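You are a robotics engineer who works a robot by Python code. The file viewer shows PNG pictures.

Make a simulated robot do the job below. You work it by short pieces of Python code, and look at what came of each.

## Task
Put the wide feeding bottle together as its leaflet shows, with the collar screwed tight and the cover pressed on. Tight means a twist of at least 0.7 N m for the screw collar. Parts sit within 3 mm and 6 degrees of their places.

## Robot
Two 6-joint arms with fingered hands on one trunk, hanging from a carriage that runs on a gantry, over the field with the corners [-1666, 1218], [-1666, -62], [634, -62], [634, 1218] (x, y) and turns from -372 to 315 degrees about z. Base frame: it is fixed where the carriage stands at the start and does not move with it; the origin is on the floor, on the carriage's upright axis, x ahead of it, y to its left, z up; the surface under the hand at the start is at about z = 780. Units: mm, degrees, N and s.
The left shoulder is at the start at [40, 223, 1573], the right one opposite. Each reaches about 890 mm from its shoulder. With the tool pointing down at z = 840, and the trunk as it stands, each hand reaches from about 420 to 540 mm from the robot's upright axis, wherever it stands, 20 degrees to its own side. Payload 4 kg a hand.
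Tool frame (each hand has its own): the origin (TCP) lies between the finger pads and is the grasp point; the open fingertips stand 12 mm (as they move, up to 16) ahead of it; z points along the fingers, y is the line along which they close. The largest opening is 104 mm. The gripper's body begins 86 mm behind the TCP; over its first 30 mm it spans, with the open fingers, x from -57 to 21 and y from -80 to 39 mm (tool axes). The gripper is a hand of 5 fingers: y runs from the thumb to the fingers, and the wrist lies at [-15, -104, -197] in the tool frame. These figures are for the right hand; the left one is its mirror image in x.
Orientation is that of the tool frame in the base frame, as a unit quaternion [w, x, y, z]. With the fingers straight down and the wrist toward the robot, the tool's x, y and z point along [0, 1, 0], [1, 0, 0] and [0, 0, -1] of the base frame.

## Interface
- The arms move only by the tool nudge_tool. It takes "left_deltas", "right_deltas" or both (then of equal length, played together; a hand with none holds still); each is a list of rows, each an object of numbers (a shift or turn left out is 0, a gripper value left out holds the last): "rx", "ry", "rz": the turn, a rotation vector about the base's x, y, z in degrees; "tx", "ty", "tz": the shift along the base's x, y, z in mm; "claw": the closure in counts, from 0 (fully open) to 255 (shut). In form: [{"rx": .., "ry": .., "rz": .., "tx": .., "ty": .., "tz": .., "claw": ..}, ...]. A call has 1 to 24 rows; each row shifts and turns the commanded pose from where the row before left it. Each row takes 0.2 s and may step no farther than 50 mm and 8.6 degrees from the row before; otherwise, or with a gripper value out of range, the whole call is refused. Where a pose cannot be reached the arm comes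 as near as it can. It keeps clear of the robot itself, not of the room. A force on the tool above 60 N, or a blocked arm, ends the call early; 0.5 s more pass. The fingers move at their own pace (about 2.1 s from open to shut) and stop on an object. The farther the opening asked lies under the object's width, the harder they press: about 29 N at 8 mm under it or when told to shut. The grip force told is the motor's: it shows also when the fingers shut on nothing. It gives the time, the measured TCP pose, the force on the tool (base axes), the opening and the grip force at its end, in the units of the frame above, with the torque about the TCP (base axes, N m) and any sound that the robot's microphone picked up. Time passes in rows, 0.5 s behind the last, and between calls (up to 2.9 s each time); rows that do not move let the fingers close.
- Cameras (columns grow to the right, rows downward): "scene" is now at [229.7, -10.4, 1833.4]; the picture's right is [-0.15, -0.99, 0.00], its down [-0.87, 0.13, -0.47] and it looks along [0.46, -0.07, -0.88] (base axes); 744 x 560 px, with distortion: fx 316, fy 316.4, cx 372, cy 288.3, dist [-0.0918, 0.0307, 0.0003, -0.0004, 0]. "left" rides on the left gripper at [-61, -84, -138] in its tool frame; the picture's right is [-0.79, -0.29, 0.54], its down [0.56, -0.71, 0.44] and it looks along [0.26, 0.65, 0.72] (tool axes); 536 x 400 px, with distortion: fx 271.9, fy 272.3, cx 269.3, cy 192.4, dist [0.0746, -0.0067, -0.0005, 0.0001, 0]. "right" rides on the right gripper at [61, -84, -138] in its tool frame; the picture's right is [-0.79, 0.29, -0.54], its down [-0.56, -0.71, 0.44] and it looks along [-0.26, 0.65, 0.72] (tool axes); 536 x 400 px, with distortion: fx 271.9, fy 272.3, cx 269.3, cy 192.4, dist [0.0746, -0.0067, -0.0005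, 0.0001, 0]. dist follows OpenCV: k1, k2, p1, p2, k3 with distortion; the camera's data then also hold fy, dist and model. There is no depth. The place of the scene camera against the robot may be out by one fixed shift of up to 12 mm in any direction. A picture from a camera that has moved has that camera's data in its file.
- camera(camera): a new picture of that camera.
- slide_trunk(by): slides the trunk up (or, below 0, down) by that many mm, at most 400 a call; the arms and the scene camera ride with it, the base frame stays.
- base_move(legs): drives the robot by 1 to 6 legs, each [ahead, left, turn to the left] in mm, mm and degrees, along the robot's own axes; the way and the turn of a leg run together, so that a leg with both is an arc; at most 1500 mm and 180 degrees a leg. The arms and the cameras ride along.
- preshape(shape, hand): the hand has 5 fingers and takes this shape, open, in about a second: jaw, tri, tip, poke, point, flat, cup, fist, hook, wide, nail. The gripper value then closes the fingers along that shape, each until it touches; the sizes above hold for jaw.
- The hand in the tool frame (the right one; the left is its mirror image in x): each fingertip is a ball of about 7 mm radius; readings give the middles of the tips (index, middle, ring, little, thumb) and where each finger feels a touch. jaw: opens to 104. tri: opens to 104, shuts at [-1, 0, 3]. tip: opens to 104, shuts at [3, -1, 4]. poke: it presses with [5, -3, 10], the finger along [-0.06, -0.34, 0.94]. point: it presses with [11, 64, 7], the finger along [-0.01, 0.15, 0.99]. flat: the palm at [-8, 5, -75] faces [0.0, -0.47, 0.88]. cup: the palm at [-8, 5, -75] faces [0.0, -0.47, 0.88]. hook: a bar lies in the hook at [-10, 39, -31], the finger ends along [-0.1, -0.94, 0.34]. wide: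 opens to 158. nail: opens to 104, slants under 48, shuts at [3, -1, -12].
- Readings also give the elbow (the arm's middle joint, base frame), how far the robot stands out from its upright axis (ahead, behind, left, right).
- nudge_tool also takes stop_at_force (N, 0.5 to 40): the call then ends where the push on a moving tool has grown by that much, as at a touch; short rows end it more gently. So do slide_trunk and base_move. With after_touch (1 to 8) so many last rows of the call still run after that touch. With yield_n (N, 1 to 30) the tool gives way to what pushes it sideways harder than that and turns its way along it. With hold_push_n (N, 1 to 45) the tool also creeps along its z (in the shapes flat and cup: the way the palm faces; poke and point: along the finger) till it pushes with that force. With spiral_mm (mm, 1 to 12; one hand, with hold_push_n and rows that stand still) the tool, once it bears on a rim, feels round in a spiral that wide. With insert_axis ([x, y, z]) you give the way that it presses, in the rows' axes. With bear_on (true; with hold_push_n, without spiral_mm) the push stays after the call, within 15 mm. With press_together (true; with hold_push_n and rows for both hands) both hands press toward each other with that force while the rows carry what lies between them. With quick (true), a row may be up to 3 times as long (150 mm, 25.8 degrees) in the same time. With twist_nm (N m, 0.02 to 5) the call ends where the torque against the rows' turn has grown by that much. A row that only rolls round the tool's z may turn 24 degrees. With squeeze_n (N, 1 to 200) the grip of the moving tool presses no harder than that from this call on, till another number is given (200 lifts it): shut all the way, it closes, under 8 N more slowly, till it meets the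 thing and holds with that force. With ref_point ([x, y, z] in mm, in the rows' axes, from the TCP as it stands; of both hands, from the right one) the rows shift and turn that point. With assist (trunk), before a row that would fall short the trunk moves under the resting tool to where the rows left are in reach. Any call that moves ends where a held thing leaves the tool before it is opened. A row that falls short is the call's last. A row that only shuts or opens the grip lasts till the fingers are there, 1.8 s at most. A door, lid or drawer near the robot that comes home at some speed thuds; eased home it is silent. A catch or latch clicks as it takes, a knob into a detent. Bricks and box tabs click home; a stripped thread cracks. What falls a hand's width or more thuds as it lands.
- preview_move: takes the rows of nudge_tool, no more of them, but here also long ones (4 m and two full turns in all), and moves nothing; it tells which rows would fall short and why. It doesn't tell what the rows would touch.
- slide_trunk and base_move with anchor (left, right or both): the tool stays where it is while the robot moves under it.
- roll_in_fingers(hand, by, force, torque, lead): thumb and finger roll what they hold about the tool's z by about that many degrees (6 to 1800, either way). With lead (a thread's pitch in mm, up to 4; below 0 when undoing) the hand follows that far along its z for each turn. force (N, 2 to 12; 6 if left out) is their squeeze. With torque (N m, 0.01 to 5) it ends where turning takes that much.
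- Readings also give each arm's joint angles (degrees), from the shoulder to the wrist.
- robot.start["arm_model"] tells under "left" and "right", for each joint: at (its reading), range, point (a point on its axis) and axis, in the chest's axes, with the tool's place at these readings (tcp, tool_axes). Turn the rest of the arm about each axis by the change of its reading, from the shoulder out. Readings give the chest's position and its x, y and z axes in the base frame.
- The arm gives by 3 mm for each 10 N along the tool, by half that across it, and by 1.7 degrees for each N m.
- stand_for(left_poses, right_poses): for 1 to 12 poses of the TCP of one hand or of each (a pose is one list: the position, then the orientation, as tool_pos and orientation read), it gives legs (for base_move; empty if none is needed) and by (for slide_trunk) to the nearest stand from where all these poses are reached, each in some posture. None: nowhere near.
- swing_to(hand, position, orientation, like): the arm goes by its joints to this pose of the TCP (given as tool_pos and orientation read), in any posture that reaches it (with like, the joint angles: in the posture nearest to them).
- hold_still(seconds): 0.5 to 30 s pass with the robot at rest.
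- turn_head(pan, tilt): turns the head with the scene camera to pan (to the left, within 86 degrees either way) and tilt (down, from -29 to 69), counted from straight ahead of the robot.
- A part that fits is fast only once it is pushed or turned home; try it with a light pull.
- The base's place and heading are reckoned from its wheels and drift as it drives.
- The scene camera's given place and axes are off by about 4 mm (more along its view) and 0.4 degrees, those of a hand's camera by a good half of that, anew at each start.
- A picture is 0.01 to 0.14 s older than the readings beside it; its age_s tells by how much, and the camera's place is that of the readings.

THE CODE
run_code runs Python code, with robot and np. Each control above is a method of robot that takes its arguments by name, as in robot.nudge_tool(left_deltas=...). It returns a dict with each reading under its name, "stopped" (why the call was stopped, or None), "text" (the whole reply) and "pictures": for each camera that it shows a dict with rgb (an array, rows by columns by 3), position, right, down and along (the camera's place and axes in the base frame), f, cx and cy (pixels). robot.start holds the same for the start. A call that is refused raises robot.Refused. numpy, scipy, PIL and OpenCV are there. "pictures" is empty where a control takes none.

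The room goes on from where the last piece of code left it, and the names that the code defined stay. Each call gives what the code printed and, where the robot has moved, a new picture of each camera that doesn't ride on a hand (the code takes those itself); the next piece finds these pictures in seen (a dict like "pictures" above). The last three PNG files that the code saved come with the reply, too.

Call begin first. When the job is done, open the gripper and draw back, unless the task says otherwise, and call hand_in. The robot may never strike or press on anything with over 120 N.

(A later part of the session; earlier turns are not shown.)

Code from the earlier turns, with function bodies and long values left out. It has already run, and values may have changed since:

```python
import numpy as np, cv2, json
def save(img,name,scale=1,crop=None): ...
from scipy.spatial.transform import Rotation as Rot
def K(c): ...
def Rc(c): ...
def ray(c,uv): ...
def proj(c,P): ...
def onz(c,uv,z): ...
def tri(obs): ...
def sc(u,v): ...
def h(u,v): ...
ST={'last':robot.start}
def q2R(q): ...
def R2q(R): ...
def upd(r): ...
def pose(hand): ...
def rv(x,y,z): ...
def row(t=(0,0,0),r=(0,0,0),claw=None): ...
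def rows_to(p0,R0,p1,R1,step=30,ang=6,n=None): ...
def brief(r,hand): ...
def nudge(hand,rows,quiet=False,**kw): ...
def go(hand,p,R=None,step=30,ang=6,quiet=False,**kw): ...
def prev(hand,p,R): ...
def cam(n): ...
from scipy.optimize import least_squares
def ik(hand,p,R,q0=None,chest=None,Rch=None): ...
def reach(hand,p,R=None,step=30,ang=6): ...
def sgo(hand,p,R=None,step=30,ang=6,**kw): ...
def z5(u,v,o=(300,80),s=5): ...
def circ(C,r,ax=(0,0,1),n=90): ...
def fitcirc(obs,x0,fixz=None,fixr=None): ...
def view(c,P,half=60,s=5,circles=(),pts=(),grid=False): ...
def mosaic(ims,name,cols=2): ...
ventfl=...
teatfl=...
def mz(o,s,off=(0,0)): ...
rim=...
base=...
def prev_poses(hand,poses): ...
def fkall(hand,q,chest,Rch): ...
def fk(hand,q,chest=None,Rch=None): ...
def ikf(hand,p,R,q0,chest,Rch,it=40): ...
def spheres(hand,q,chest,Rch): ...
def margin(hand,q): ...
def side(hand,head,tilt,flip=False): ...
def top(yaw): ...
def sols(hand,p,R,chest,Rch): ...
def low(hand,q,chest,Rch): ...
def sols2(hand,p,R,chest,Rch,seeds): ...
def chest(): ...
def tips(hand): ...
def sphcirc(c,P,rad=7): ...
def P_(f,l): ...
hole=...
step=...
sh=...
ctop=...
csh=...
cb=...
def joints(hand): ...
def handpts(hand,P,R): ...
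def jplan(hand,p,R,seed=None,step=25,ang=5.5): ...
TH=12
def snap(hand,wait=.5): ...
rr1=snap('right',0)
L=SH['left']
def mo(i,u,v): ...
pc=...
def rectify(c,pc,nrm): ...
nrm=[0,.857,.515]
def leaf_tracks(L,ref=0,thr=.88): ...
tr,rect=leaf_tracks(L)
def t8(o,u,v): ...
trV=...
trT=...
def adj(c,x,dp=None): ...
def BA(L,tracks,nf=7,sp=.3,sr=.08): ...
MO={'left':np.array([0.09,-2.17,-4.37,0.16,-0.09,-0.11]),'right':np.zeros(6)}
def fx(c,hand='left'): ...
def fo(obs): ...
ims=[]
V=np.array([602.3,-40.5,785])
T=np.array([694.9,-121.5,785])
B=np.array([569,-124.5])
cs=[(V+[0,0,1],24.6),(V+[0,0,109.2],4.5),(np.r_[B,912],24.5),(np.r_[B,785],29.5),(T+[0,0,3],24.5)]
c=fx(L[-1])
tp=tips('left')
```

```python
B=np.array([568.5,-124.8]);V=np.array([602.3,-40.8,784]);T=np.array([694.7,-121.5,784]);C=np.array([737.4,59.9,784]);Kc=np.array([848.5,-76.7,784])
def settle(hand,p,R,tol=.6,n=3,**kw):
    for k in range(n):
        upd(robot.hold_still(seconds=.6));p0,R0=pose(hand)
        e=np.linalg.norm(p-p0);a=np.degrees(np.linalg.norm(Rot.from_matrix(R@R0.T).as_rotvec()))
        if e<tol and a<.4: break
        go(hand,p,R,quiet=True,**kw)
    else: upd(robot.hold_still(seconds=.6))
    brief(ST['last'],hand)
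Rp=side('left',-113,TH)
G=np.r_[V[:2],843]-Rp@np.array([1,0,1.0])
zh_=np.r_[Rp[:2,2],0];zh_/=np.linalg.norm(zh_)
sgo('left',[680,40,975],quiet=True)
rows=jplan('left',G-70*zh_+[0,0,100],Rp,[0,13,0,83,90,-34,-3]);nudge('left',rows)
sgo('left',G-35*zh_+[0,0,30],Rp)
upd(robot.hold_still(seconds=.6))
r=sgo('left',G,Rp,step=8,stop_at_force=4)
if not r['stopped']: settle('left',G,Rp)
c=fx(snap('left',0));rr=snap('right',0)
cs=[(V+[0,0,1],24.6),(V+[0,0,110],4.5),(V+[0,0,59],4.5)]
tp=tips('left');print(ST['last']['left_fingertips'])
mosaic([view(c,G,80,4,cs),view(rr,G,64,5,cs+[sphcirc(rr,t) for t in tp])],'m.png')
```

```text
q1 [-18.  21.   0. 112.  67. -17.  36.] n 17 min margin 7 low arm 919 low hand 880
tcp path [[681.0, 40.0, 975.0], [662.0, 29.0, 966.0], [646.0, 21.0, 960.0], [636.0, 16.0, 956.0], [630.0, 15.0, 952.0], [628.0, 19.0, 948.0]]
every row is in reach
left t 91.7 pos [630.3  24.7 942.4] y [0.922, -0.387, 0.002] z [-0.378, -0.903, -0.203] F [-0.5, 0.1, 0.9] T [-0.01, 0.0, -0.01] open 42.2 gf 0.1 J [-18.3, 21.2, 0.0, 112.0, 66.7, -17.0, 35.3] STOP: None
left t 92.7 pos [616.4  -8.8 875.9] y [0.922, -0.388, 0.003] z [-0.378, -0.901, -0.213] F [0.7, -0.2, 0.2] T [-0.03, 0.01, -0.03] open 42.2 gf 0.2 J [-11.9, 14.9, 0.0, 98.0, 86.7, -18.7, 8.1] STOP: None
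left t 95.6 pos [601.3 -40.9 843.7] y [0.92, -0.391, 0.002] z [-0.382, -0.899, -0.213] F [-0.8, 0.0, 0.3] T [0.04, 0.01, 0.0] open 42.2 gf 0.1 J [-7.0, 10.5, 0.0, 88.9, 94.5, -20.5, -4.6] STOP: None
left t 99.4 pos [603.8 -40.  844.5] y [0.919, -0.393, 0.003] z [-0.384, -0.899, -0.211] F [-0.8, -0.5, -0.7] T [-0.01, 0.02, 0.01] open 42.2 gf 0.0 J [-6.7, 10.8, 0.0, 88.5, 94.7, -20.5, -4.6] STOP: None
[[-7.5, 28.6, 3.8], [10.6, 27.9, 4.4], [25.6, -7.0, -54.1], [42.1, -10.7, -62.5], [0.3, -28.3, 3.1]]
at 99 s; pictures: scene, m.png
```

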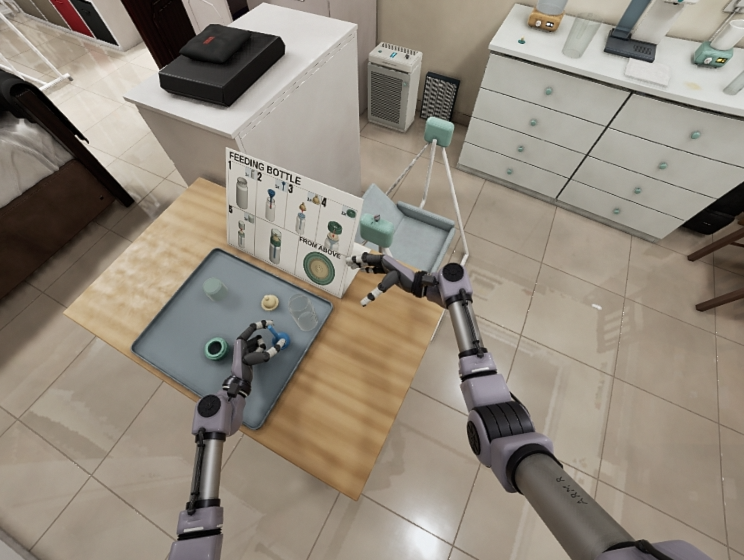

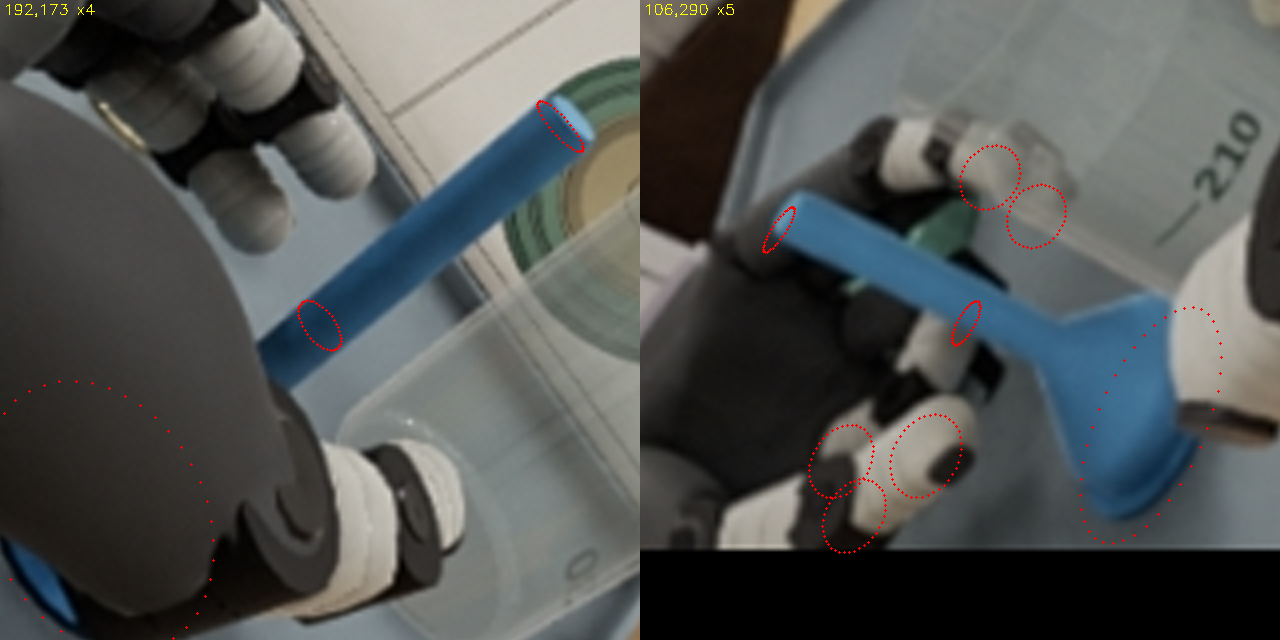

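```python
r=nudge('left',[row(claw=205),row()],True)
r=nudge('left',[row(claw=255),row(),row(),row()],squeeze_n=7);print(r['text'])
c=fx(snap('left'));rr=snap('right',0)
tp=tips('left');print(ST['last']['left_fingertips'])
mosaic([view(c,G,80,4,cs),view(rr,G,64,5,cs)],'m.png')
```

```text
left t 102.6 pos [604.  -40.  844.7] y [0.92, -0.392, 0.001] z [-0.383, -0.899, -0.213] F [0.0, 0.4, 1.5] T [0.03, -0.06, 0.0] open 3.9 gf 6.9 J [-6.7, 10.8, 0.0, 88.6, 94.6, -20.5, -4.6] STOP: None
t: 102.6
left_tool_pos: [604.0, -40.0, 844.7]
left_orientation: [0.346, 0.65, 0.429, -0.523]
left_force: [0.0, 0.4, 1.5]
left_mean force: [0.12, 0.14, 0.41]
left_ft_torque: [0.03, -0.06, 0.0]
left_opening: 3.9
left_finger_force: 6.9
left_shape: tri
left_fingertips: [[-6.1, 6.9, 3.0], [10.5, 7.7, 4.4], [25.8, -7.0, -61.8], [41.7, -9.9, -66.9], [-0.4, -10.0, 2.5]]
left_touch: [[-5.5, 2.9, -0.6], [10.3, 3.0, 3.0], -, -, [-0.2, -5.3, -1.1]]
left_joint angles: [-6.7, 10.8, 0.0, 88.6, 94.6, -20.5, -4.6]
left_elbow: [405.8, 413.7, 1007.5]
right_tool_pos: [464.7, -228.6, 931.1]
right_orientation: [-0.239, 0.717, 0.296, 0.584]
right_force: [-0.4, -0.3, -0.4]
right_mean force: [-0.12, 0.04, 0.24]
right_ft_torque: [0.02, 0.01, -0.05]
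right_opening: 104.1
right_finger_force: 0.1
right_shape: jaw
right_fingertips: [[11.3, 58.0, 3.0], [-9.2, 59.3, 4.2], [-30.8, 58.5, -0.5], [-55.2, 54.6, -17.8], [0.2, -58.8, 1.6]]
right_joint angles: [24.8, 1.0, 0.0, 65.6, 80.2, -63.1, -2.1]
right_elbow: [89.1, -30.4, 1043.6]
left joints allow a turn about the tool's z of: [0.0, 0.0]
trunk travel left (down, up): [-518.0, 282.0]
robot x, y, heading: [152.5, 273.4, -55.1]
stands out: [673.0, 94.0, 351.0, 297.0]
chest position: [152.8, 273.1, 1345.8]
chest axes: [[0.573, -0.8195, 0.0001], [0.8195, 0.573, 0.0], [-0.0001, 0.0, 1.0]]
head pan, tilt: [-8.5, 62.0]
[[-6.1, 6.9, 3.0], [10.5, 7.7, 4.4], [26.7, -5.3, -65.0], [41.8, -8.0, -69.9], [-0.4, -10.0, 2.5]]
at 103 s; pictures: scene, m.png
```

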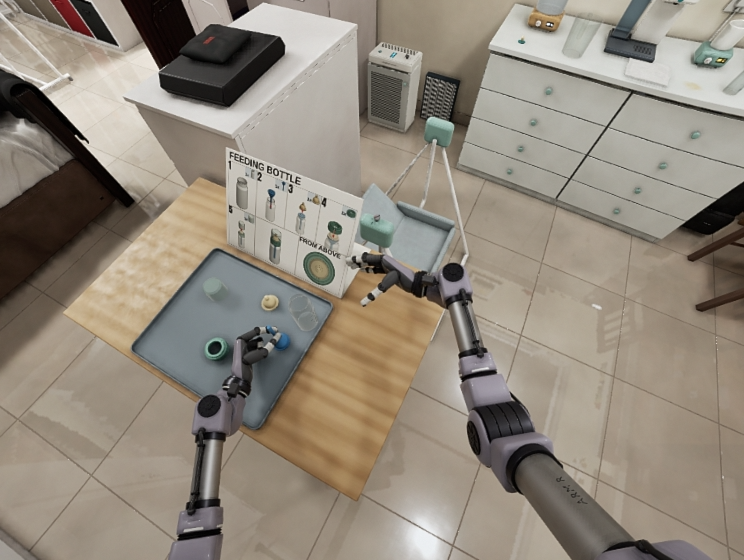

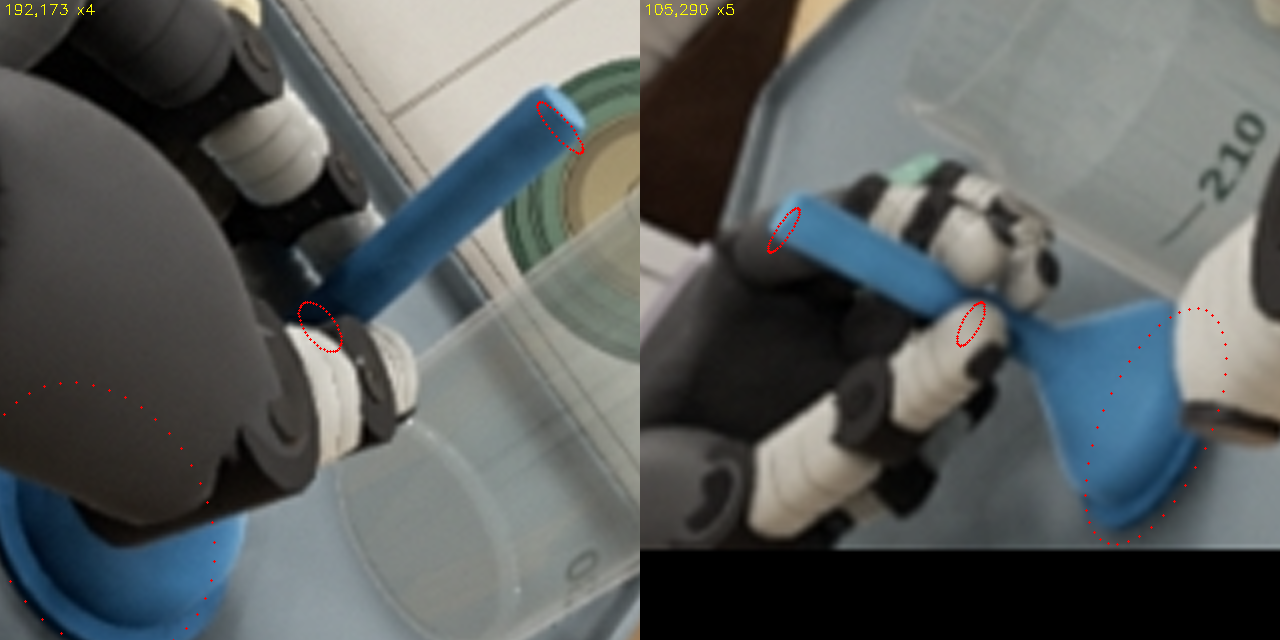

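```python
r=nudge('left',[row((0,0,6))]*4+[row((0,0,15))]*5)
print(r['left_touch'])
c=fx(snap('left'));rr=snap('right',0)
P0,R0=pose('left')
mosaic([view(c,P0,100,4),view(rr,P0,80,5)],'m.png')
Rf=side('left',-60,-TH,True)
rows=jplan('left',[620,-30,1000],Rf,[1,4,0,80,124,-45,141])
```

```text
left t 105.4 pos [603.6 -40.  941.6] y [0.923, -0.385, 0.005] z [-0.376, -0.903, -0.21] F [0.5, -0.5, -0.7] T [0.01, 0.0, 0.0] open 2.2 gf 7.1 J [-10.9, 7.2, 0.0, 108.4, 53.9, -24.3, 35.3] STOP: None
[[-6.5, 4.3, -4.3], [10.5, 1.6, 2.2], None, None, [1.7, -4.9, -0.9]]
q1 [-10.  25.   0. 107. 123. -35. 169.] n 34 min margin 3 low arm 887 low hand 861
tcp path [[604.0, -40.0, 942.0], [603.0, -40.0, 962.0], [610.0, -38.0, 979.0], [620.0, -35.0, 989.0], [626.0, -32.0, 994.0], [625.0, -31.0, 997.0]]
every row is in reach
at 106 s; pictures: scene, m.png
```

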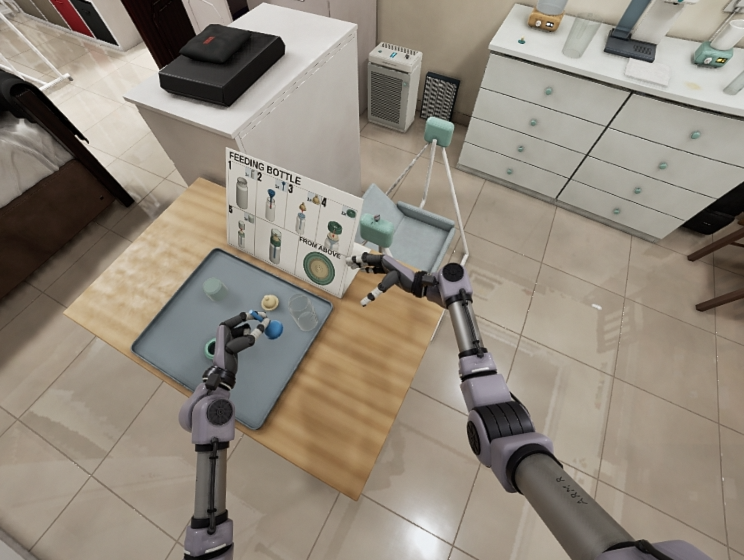

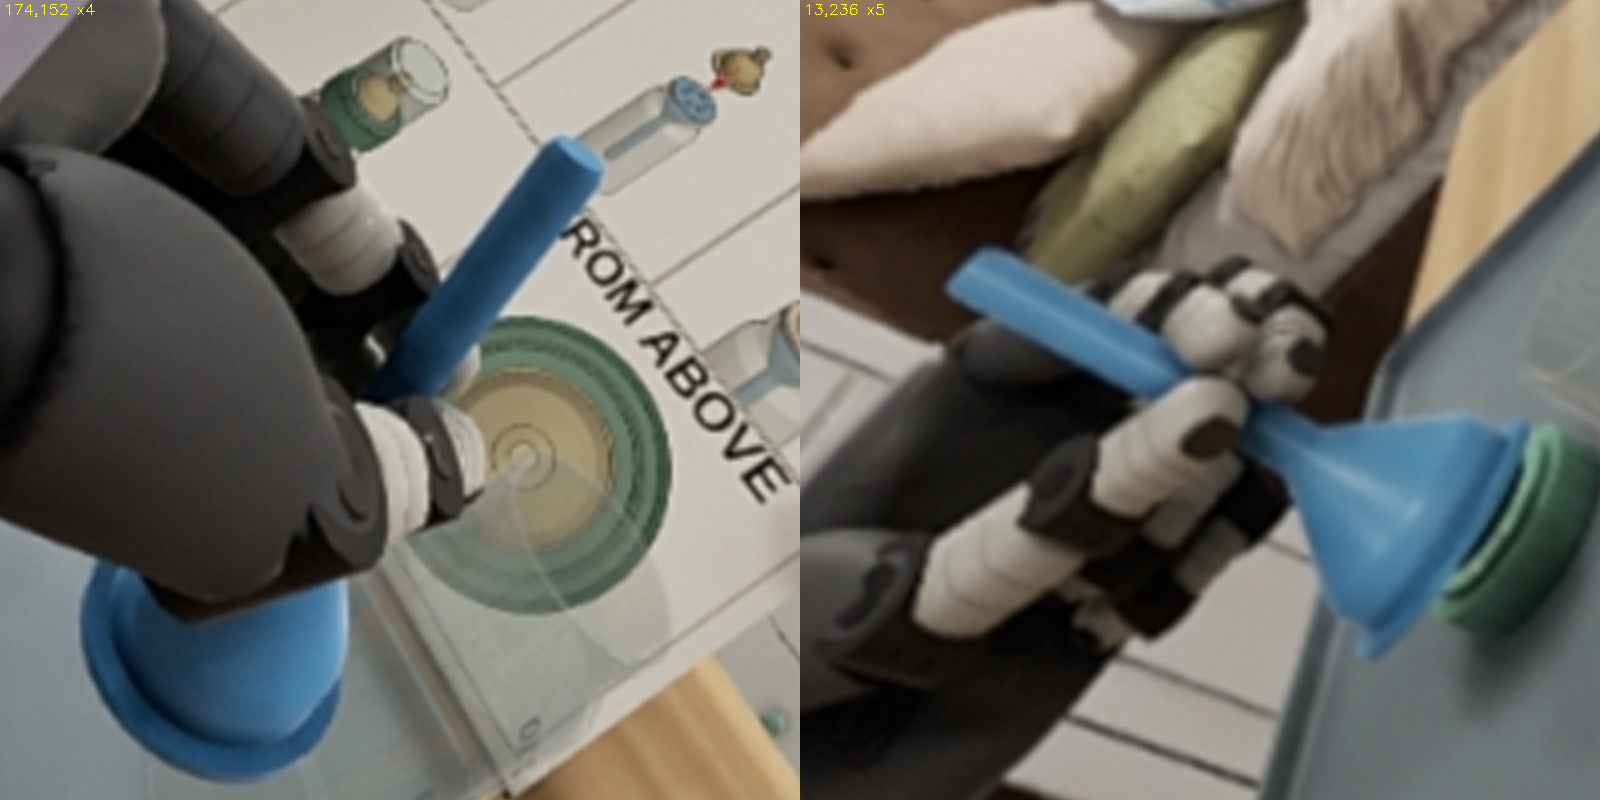

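```python
print(ST['last']['left_touch'],ST['last']['left_opening'])
r=upd(robot.hold_still(seconds=1.5));print(r['left_touch'],r['left_opening'],r['left_fingertips'])
c2=fx(snap('left',0));rr2=snap('right',0)
def bluemask(c):
    a=c['rgb'].astype(int);return ((a[...,2]-a[...,0])>45)&(a[...,2]>a[...,1]+8)
def vent_model(P,ax):
    # P: flange top-face centre, ax: unit towards the tube tip
    return [(P+ax*h_,r_,ax) for h_,r_ in [(0,24.6),(2,24.6),(10,21),(32,4.6),(110,4.6)]]
A=mz((174,152),4)
tip_uv=A(578,158); fl=[A(*p) for p in [(97,565),(80,620),(100,695),(160,760),(235,783),(300,760),(338,700)]]
def fit_vent(c,tip_uv,fl,P0,ax0,extra=()):
    def unp(x):
        ax=ax0+x[3]*e1+x[4]*e2;return x[:3],ax/np.linalg.norm(ax)
    e1=np.cross(ax0,[1,0,0.]);e1/=np.linalg.norm(e1);e2=np.cross(ax0,e1)
    def f(x):
        P,ax=unp(x);res=list(proj(c,P+110*ax)[0]-tip_uv)
        cu=proj(c,circ(P+ax*1,24.7,ax,720))
        for uv in fl: res.append(np.linalg.norm(cu-uv,axis=1).min())
        for Q in extra: res.append(2*np.linalg.norm(np.cross(Q-P,ax)))
        return res
    o=least_squares(f,np.r_[P0,0,0],diff_step=1e-4,x_scale=[1,1,1,.01,.01]);print('res',np.round(o.fun,1));return unp(o.x)
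tc=np.array([1.8,-1.2,-1.0])
Pv,av=fit_vent(c,tip_uv,fl,P0-[0,0,60],np.array([0.01,0.02,1.]),[P0+R0@tc])
print(Pv,np.round(av,3).tolist(),'tool',R0.T@(Pv-P0),np.round(R0.T@av,3).tolist())
mosaic([view(c2,P0,100,4,vent_model(Pv,av)),view(rr2,P0,80,5,vent_model(Pv,av))],'m.png')
```

```text
[[-6.7, 4.1, -4.4], [9.4, 1.5, 1.5], None, None, [1.3, -4.5, -0.8]] 2.2
[[-6.0, 3.8, -4.1], [9.9, 2.4, 2.2], None, None, [2.3, -4.7, -0.7]] 2.2 [[-6.0, 5.7, 4.0], [10.5, 6.7, 2.7], [27.0, -4.8, -65.9], [42.9, -7.3, -70.9], [-0.3, -9.7, 2.7]]
res [0.3 0.4 0.5 0.2 0.4 0.4 0.4 1.1 0.4 1.2]
[593.4 -41.6 882.5] [0.176, 0.061, 0.983] tool [56.6 -9.2 17.6] [-0.935, 0.144, -0.325]
at 107 s; pictures: scene, m.png
```

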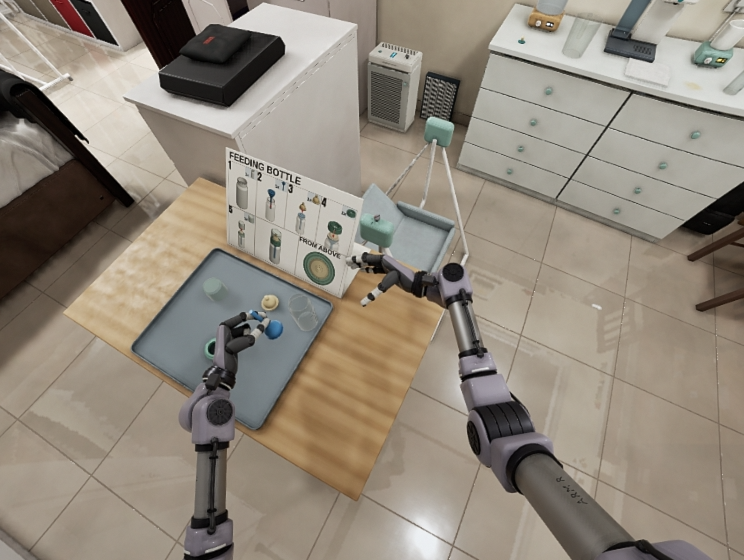

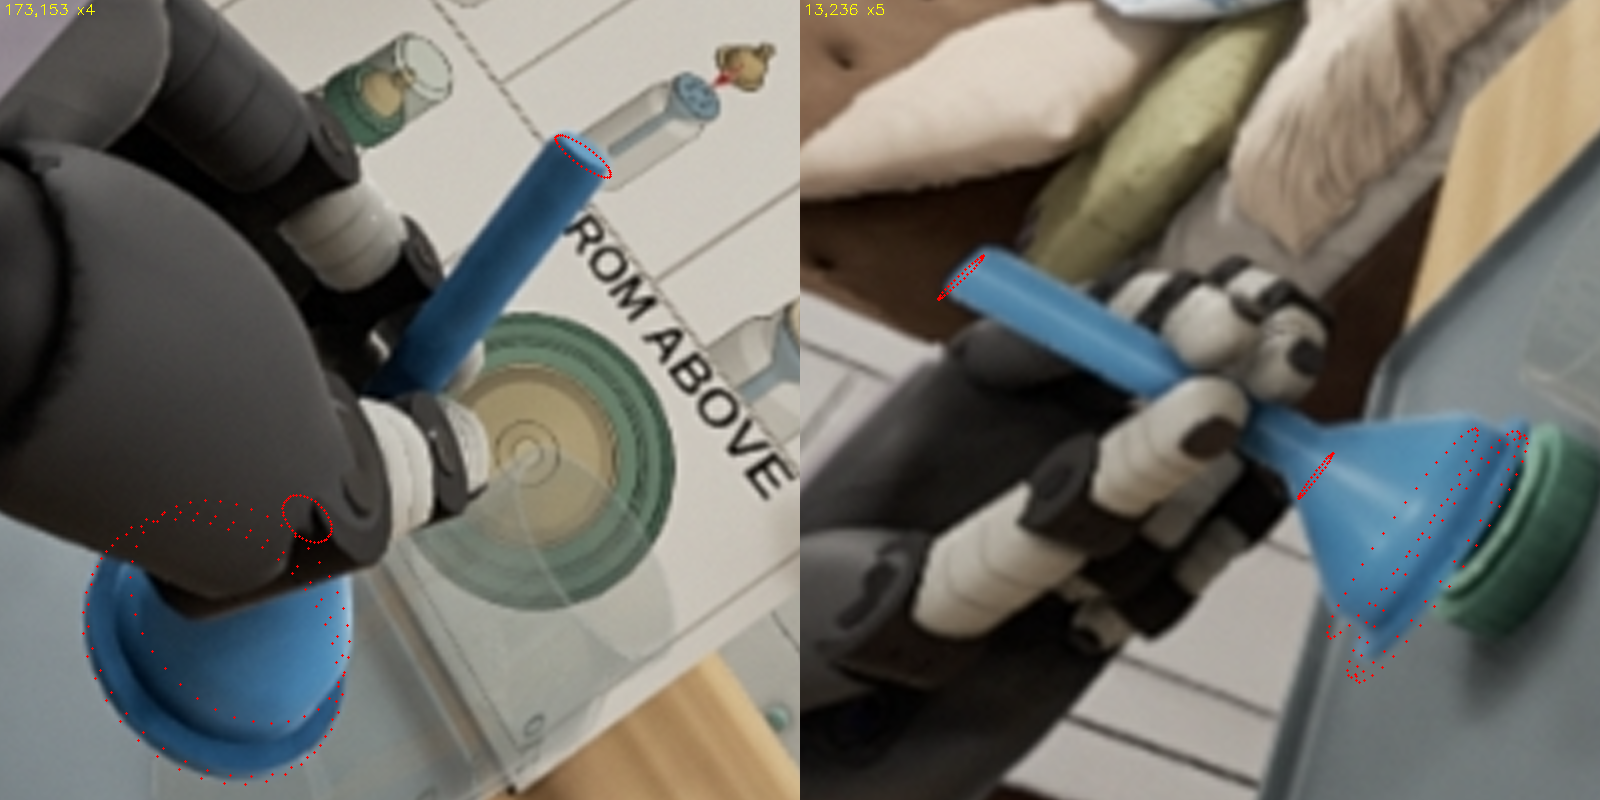

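```python
a_t=R0.T@av;f_t=R0.T@(Pv-P0)
def align(R,a_tool,target=(0,0,-1)):
    a=R@a_tool;t=np.array(target,float);w=np.cross(a,t);s=np.linalg.norm(w)
    return Rot.from_rotvec(w/s*np.arctan2(s,a@t)).as_matrix()@R if s>1e-9 else R
c_,Rc0=chest()
for zh in (-30,-40,-50,-60,-70):
    Rf=align(side('left',zh,-18,True),a_t)
    for zf in (1050,992):
        p=np.r_[B,zf]-Rf@f_t
        q,e=ikf('left',p,Rf,[1,4,0,80,124,-45,141],c_,Rc0);print(zh,zf,p,q.round(),round(e),round(margin('left',q)),round(low('left',q,c_,Rc0)))
```

```text
-30 1050 [ 569.9 -126.3  990. ] [ -7. -15.   0. 104.  88. -19. 151.] 0 -7 875
-30 992 [ 569.9 -126.3  932. ] [ -4.  -7.   0.  87. 131. -22. 114.] 0 10 817
-40 1050 [ 569.6 -126.5  990. ] [ -6.  -9.   0. 104.  88. -27. 159.] 0 5 875
-40 992 [ 569.6 -126.5  932. ] [ -3.  -4.   0.  90. 115. -28. 134.] 0 16 817
-50 1050 [ 569.3 -126.7  990. ] [ -4.  -2.   0. 102.  93. -35. 162.] 0 10 875
-50 992 [ 569.3 -126.7  932. ] [ -1.   1.   0.  89. 111. -37. 143.] 0 24 817
-60 1050 [ 569.  -126.8  990. ] [ -1.   4.   0.  99. 100. -44. 163.] 0 9 875
-60 992 [ 569.  -126.8  932. ] [  2.   5.   0.  85. 112. -47. 148.] 0 24 817
-70 1050 [ 568.6 -126.8  990. ] [  4.   8.   0.  94. 106. -54. 163.] 0 9 875
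-70 992 [ 568.6 -126.8  932. ] [  6.   8.   0.  79. 113. -58. 150.] 0 22 817
at 107 s; pictures: none, as the robot has not moved
```

```python
Rf=align(side('left',-52,-18,True),a_t)
pA=np.r_[B,1052]-Rf@f_t
r=nudge('left',[row((2,2,14))]*3)
rows=jplan('left',pA+[15,15,5],Rf,[-4,-2,0,102,93,-35,162],ang=5)
```

```text
left t 108.3 pos [610.7 -34.2 985.5] y [0.923, -0.385, 0.005] z [-0.376, -0.903, -0.21] F [-0.3, -1.2, -0.3] T [0.0, -0.02, -0.03] open 2.2 gf 7.2 J [-11.5, 8.6, 0.0, 114.9, 45.1, -27.7, 46.4] STOP: None
q1 [ -4.   3.   0. 104.  96. -36. 165.] n 35 min margin 7 low arm 882 low hand 886
tcp path [[611.0, -34.0, 986.0], [602.0, -51.0, 997.0], [601.0, -65.0, 1005.0], [601.0, -79.0, 1006.0], [597.0, -94.0, 1002.0], [584.0, -112.0, 997.0]]
every row is in reach
at 108 s; pictures: scene
```

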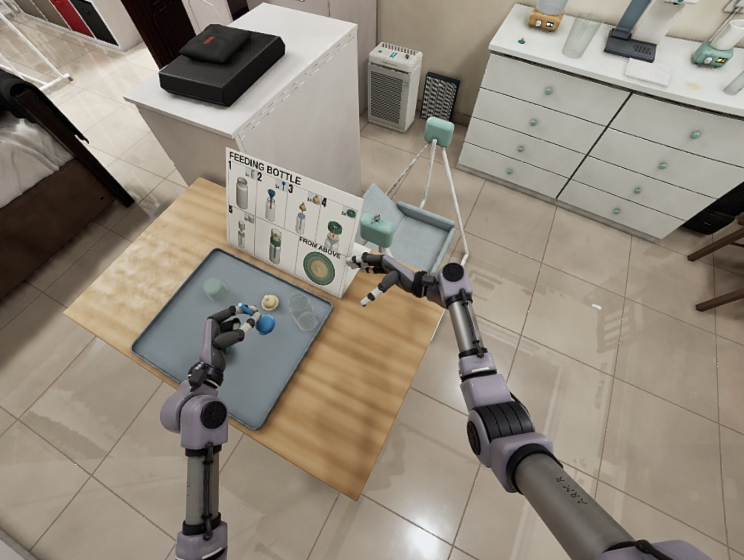

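```python
r=nudge('left',rows);print(r['left_touch'])
c=fx(snap('left',1));rr=snap('right',0)
P0,R0=pose('left');vm=vent_model(P0+R0@f_t,R0@a_t)+[(np.r_[B,911.5],24.5)]
mosaic([view(c,P0-[0,0,25],133,3,vm),view(rr,P0-[0,0,25],133,3,vm)],'m.png')
```

```text
left t 111.6 pos [ 599.5  -61.6 1004.5] y [0.507, -0.486, -0.712] z [-0.235, -0.872, 0.428] F [0.3, 1.1, 1.2] T [0.04, -0.01, 0.0] open 0.0 gf 5.2 J [-8.7, 6.5, 0.0, 110.8, 64.4, -30.7, 89.8] STOP: stopped in row 15 (left hand): the held thing left the tool; the commanded pose is now the measured one
Traceback (most recent call last):
  File "code38", line 2, in <module>
    r=nudge('left',rows);print(r['left_touch'])
                               ~^^^^^^^^^^^^^^
KeyError: 'left_touch'
at 112 s; pictures: scene
```

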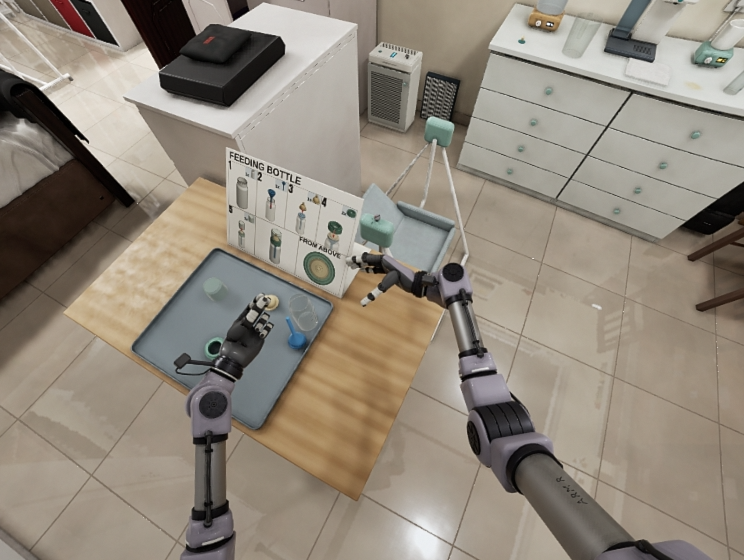

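```python
print(r['text'])
c=fx(snap('left',1.5));rr=snap('right',0);sn=cam('scene')
save(c['rgb'],'l.png',2);save(rr['rgb'],'r.png',2);save(sn['rgb'],'s.png',6,(230,270,370,390))
```

```text
t: 111.6
left_tool_pos: [599.5, -61.6, 1004.5]
left_orientation: [-0.168, -0.239, -0.478, 0.828]
left_force: [0.3, 1.1, 1.2]
left_ft_torque: [0.04, -0.01, 0.0]
left_opening: 0.0
left_finger_force: 5.2
left_shape: tri
left_fingertips: [[-6.1, 5.1, 3.5], [9.9, 4.4, 4.6], [25.1, -7.1, -55.7], [42.4, -10.4, -62.1], [0.0, -6.6, 3.1]]
left_joint angles: [-8.7, 6.5, 0.0, 110.8, 64.4, -30.7, 89.8]
left_elbow: [378.1, 407.5, 1002.1]
right_tool_pos: [464.9, -228.2, 931.0]
right_orientation: [-0.239, 0.717, 0.296, 0.584]
right_force: [0.1, 0.1, 0.4]
right_ft_torque: [0.01, 0.01, -0.02]
right_opening: 104.1
right_finger_force: 0.0
right_shape: jaw
right_fingertips: [[11.3, 58.0, 3.0], [-9.2, 59.3, 4.2], [-30.8, 58.5, -0.5], [-55.2, 54.6, -17.8], [0.2, -58.8, 1.6]]
right_joint angles: [24.8, 1.0, 0.0, 65.6, 80.2, -63.1, -2.1]
right_elbow: [89.1, -30.4, 1043.6]
left joints allow a turn about the tool's z of: [20.0, -150.0]
trunk travel left (down, up): [-518.0, 282.0]
robot x, y, heading: [152.5, 273.4, -55.1]
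stands out: [672.0, 94.0, 345.0, 297.0]
chest position: [152.8, 273.3, 1345.8]
chest axes: [[0.5731, -0.8195, -0.0001], [0.8195, 0.5731, 0.0002], [-0.0001, -0.0002, 1.0]]
head pan, tilt: [-8.5, 62.0]
heard: thud
stopped in row 15 (left hand): the held thing left the tool; the commanded pose is now the measured one
at 114 s; pictures: scene, l.png, r.png, s.png
```

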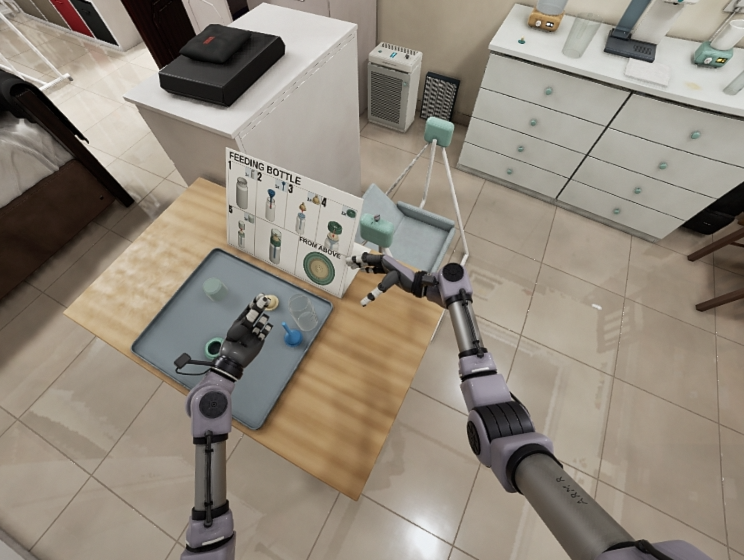

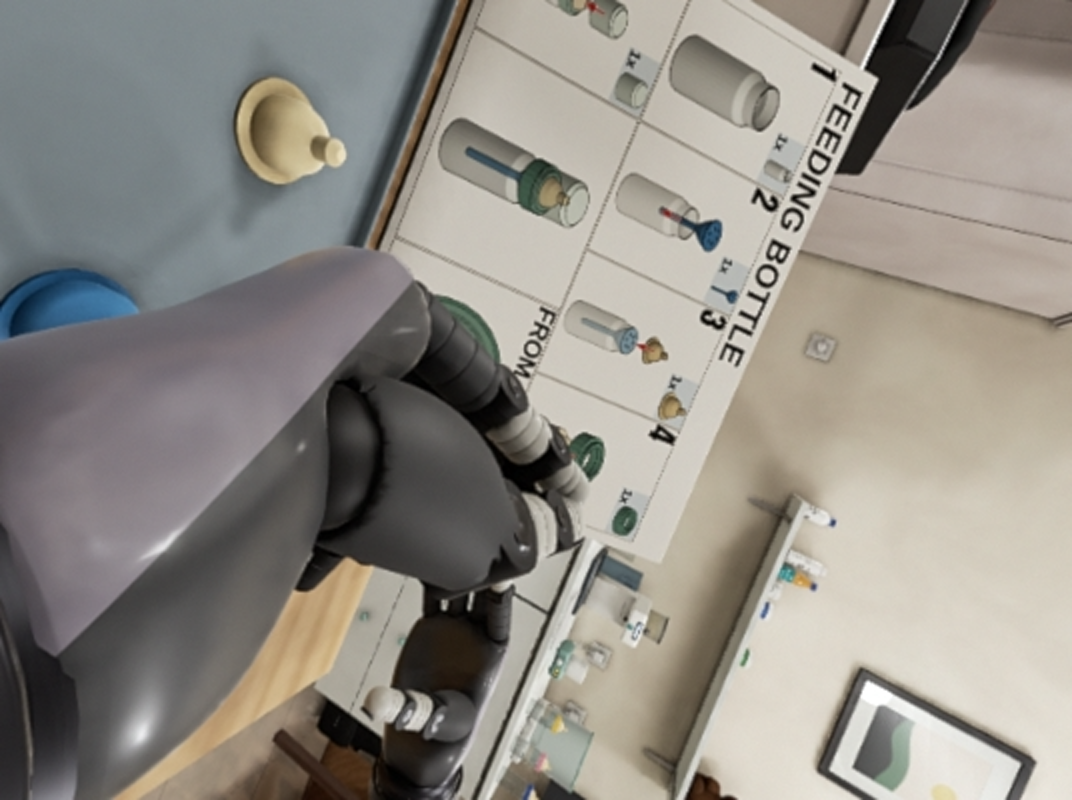

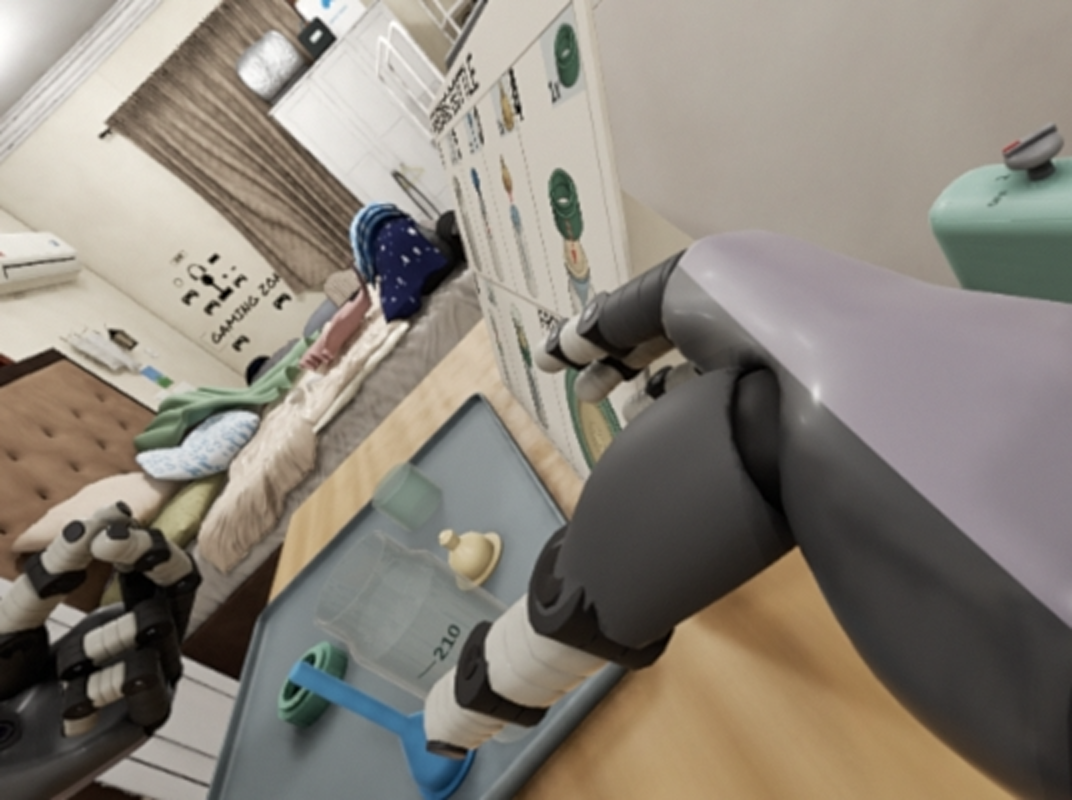

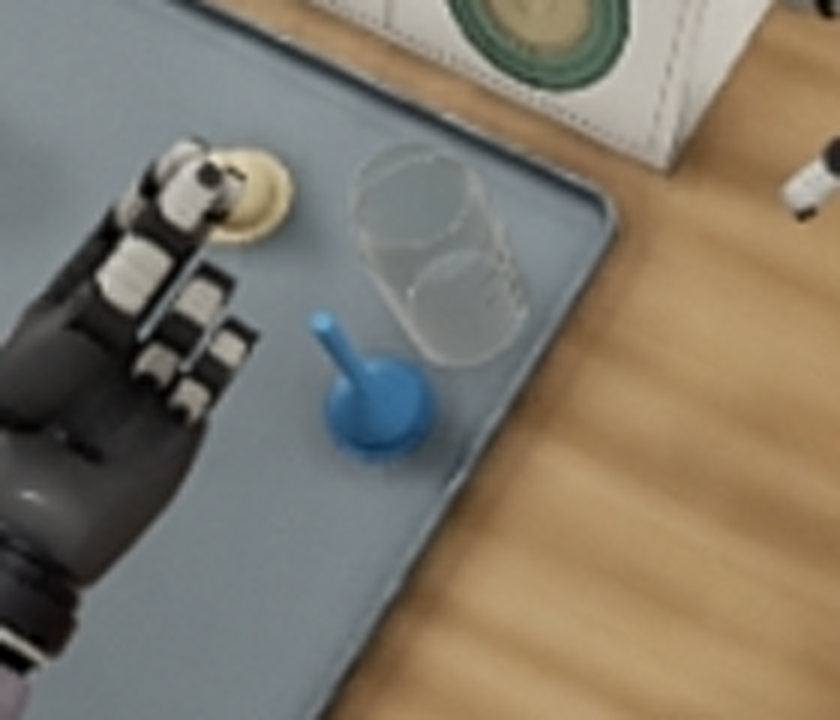

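```python
r=nudge('left',[row(claw=150),row()],True)
TH=4
Rp=side('left',-113,12)
rows=jplan('left',[610,10,950],Rp,[-10,13,0,100,70,-24,20]);nudge('left',rows)
d1=fx(snap('left',1))
sgo('left',[598,-5,885],side('left',-113,TH))
d2=fx(snap('left',1));d3=snap('right',0)
V2=np.array([572,-66,784.])
cs=[(V2+[0,0,1],24.6),(V2+[0,0,110],4.5),(np.r_[B,911.5],24.5),(np.r_[B,784],29.5)]
mosaic([view(d1,V2+[0,0,60],100,4,cs),view(d2,V2+[0,0,60],100,4,cs)],'m.png')
```

```text
q1 [-18.  16.   0. 114.  59. -20.  38.] n 12 min margin 10 low arm 924 low hand 883
tcp path [[599.0, -62.0, 1004.0], [601.0, -50.0, 996.0], [602.0, -38.0, 987.0], [603.0, -26.0, 978.0], [605.0, -14.0, 968.0], [607.0, -2.0, 959.0], [610.0, 10.0, 950.0]]
every row is in reach
left t 120.3 pos [612.1  10.3 948.3] y [0.922, -0.386, -0.001] z [-0.378, -0.903, -0.205] F [-0.2, -0.2, 0.2] T [0.02, -0.01, -0.04] open 41.8 gf 0.1 J [-17.6, 15.6, 0.0, 113.6, 58.4, -20.1, 38.8] STOP: None
left t 122.3 pos [596.3  -7.  886.1] y [0.923, -0.385, 0.003] z [-0.384, -0.921, -0.066] F [0.4, 0.2, -0.5] T [-0.01, 0.0, 0.04] open 41.8 gf 0.0 J [-12.6, 17.9, 0.0, 94.1, 123.5, -20.0, -20.2] STOP: None
at 123 s; pictures: scene, m.png
```

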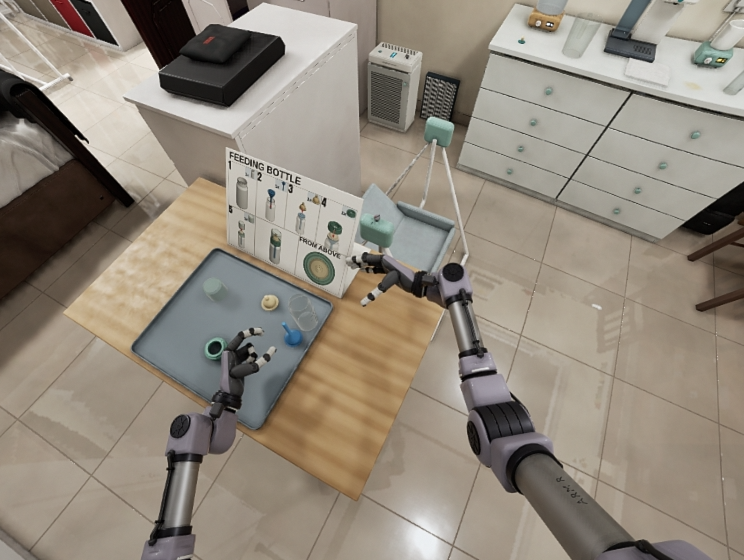

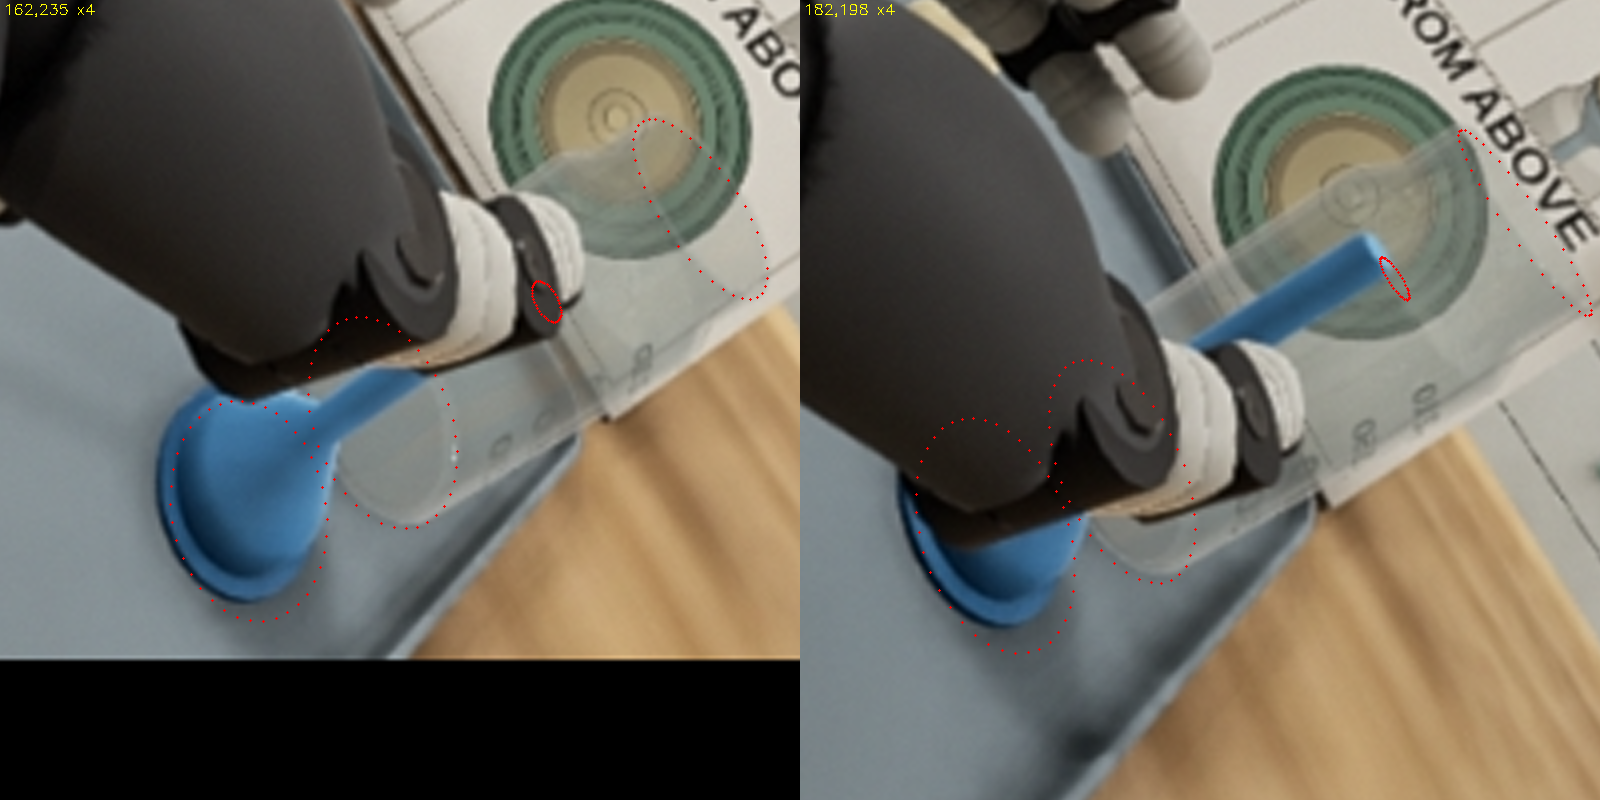

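```python
Vt0=np.array([602.3,-40.5,894.2]);Tt=np.array([694.9,-121.5,823.9])
mosaic([view(rr1,Vt0,20,8,pts=[Vt0]),view(rr1,Tt,20,8,pts=[Tt]),view(rr1,C+[0,0,30],20,8,[(C+[0,0,31.5],23.6),(C+[0,0,31.5],18.4)]),view(d3,V2+[0,0,110],20,8,pts=[V2+[0,0,110]]),
view(rr1,V+[0,0,5],32,5,[(V+[0,0,1],24.6)]),view(rr1,np.r_[B,911],32,5,[(np.r_[B,911.5],24.5)]),view(rr1,Kc+[0,0,30],20,8,[(Kc+[0,0,51],21.8),(Kc+[0,0,47],28.7)]),view(d2,V2+[0,0,110],20,8)],'m.png',4)
```

```text
at 123 s; pictures: m.png
```

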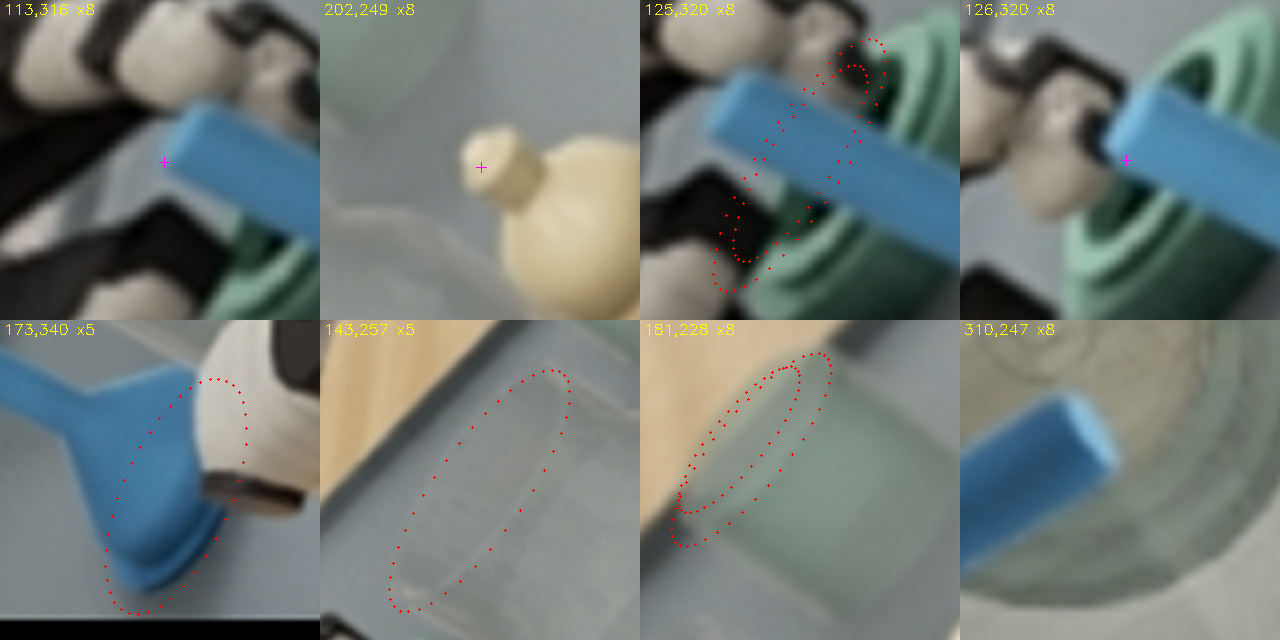

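```python
A=mz((162,235),4);A2=mz((182,198),4,(800,0))
o=[(d1,P_(A,[(190,400),(165,440),(156,490),(172,550),(210,590),(250,604),(290,580)])),(d2,P_(A2,[(898,490),(905,540),(940,595),(1000,628),(1035,615)]))]
print(fitcirc(o,[575,-63,785,24.6],fixz=785,fixr=24.7),fitcirc(o,[575,-63,785,24.6],fixr=24.7))
off=t8((113,316),185,135)-proj(rr1,Vt0)[0];print(off)
print(tri([(d2,t8((310,247),1091,432)),(d3,t8((126,320),1128,119)-off)]))
```

```text
(array([577.3, -64.1, 785. ,  24.7]), 0.64) (array([577.2, -66.6, 782.3,  24.7]), 0.53)
[ 2.7 -3.4]
(array([577.6, -62.4, 894.8]), [array([-0.1,  0.3]), array([-0.1, -0.2])])
at 123 s; pictures: none, as the robot has not moved
```

```python
V=np.array([577.5,-63,784.]);TH=6
Rp=side('left',-113,TH)
G=np.r_[V[:2],848]-Rp@np.array([1,0,3.8])
zh_=np.r_[Rp[:2,2],0];zh_/=np.linalg.norm(zh_)
r=nudge('left',[row(claw=170),row()],True)
sgo('left',G-25*zh_+[0,0,12],Rp)
upd(robot.hold_still(seconds=.8))
r=sgo('left',G,Rp,step=6,stop_at_force=4)
c=fx(snap('left',1));rr=snap('right',0);P0,R0=pose('left');print(R0.T@(np.r_[V[:2],848]-P0))
cs=[(V+[0,0,1],24.6),(V+[0,0,110],4.5),(V+[0,0,64],4.5)]
mosaic([view(c,G,80,4,cs),view(rr,G,64,5,cs)],'m.png')
```

```text
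left t 125.2 pos [589.6 -37.2 862.6] y [0.917, -0.398, -0.004] z [-0.396, -0.912, -0.105] F [0.4, -0.1, 0.6] T [0.03, 0.03, 0.0] open 35.3 gf 0.0 J [-8.4, 12.5, 0.0, 89.1, 112.3, -21.6, -16.0] STOP: None
left t 127.5 pos [579.6 -58.5 848.7] y [0.919, -0.394, 0.001] z [-0.392, -0.914, -0.102] F [-0.6, -0.3, -0.9] T [0.02, 0.0, -0.01] open 35.3 gf 0.1 J [-5.2, 9.5, 0.0, 83.4, 115.8, -23.1, -22.9] STOP: None
[ 0.4 -0.3  5. ]
at 129 s; pictures: scene, m.png
```

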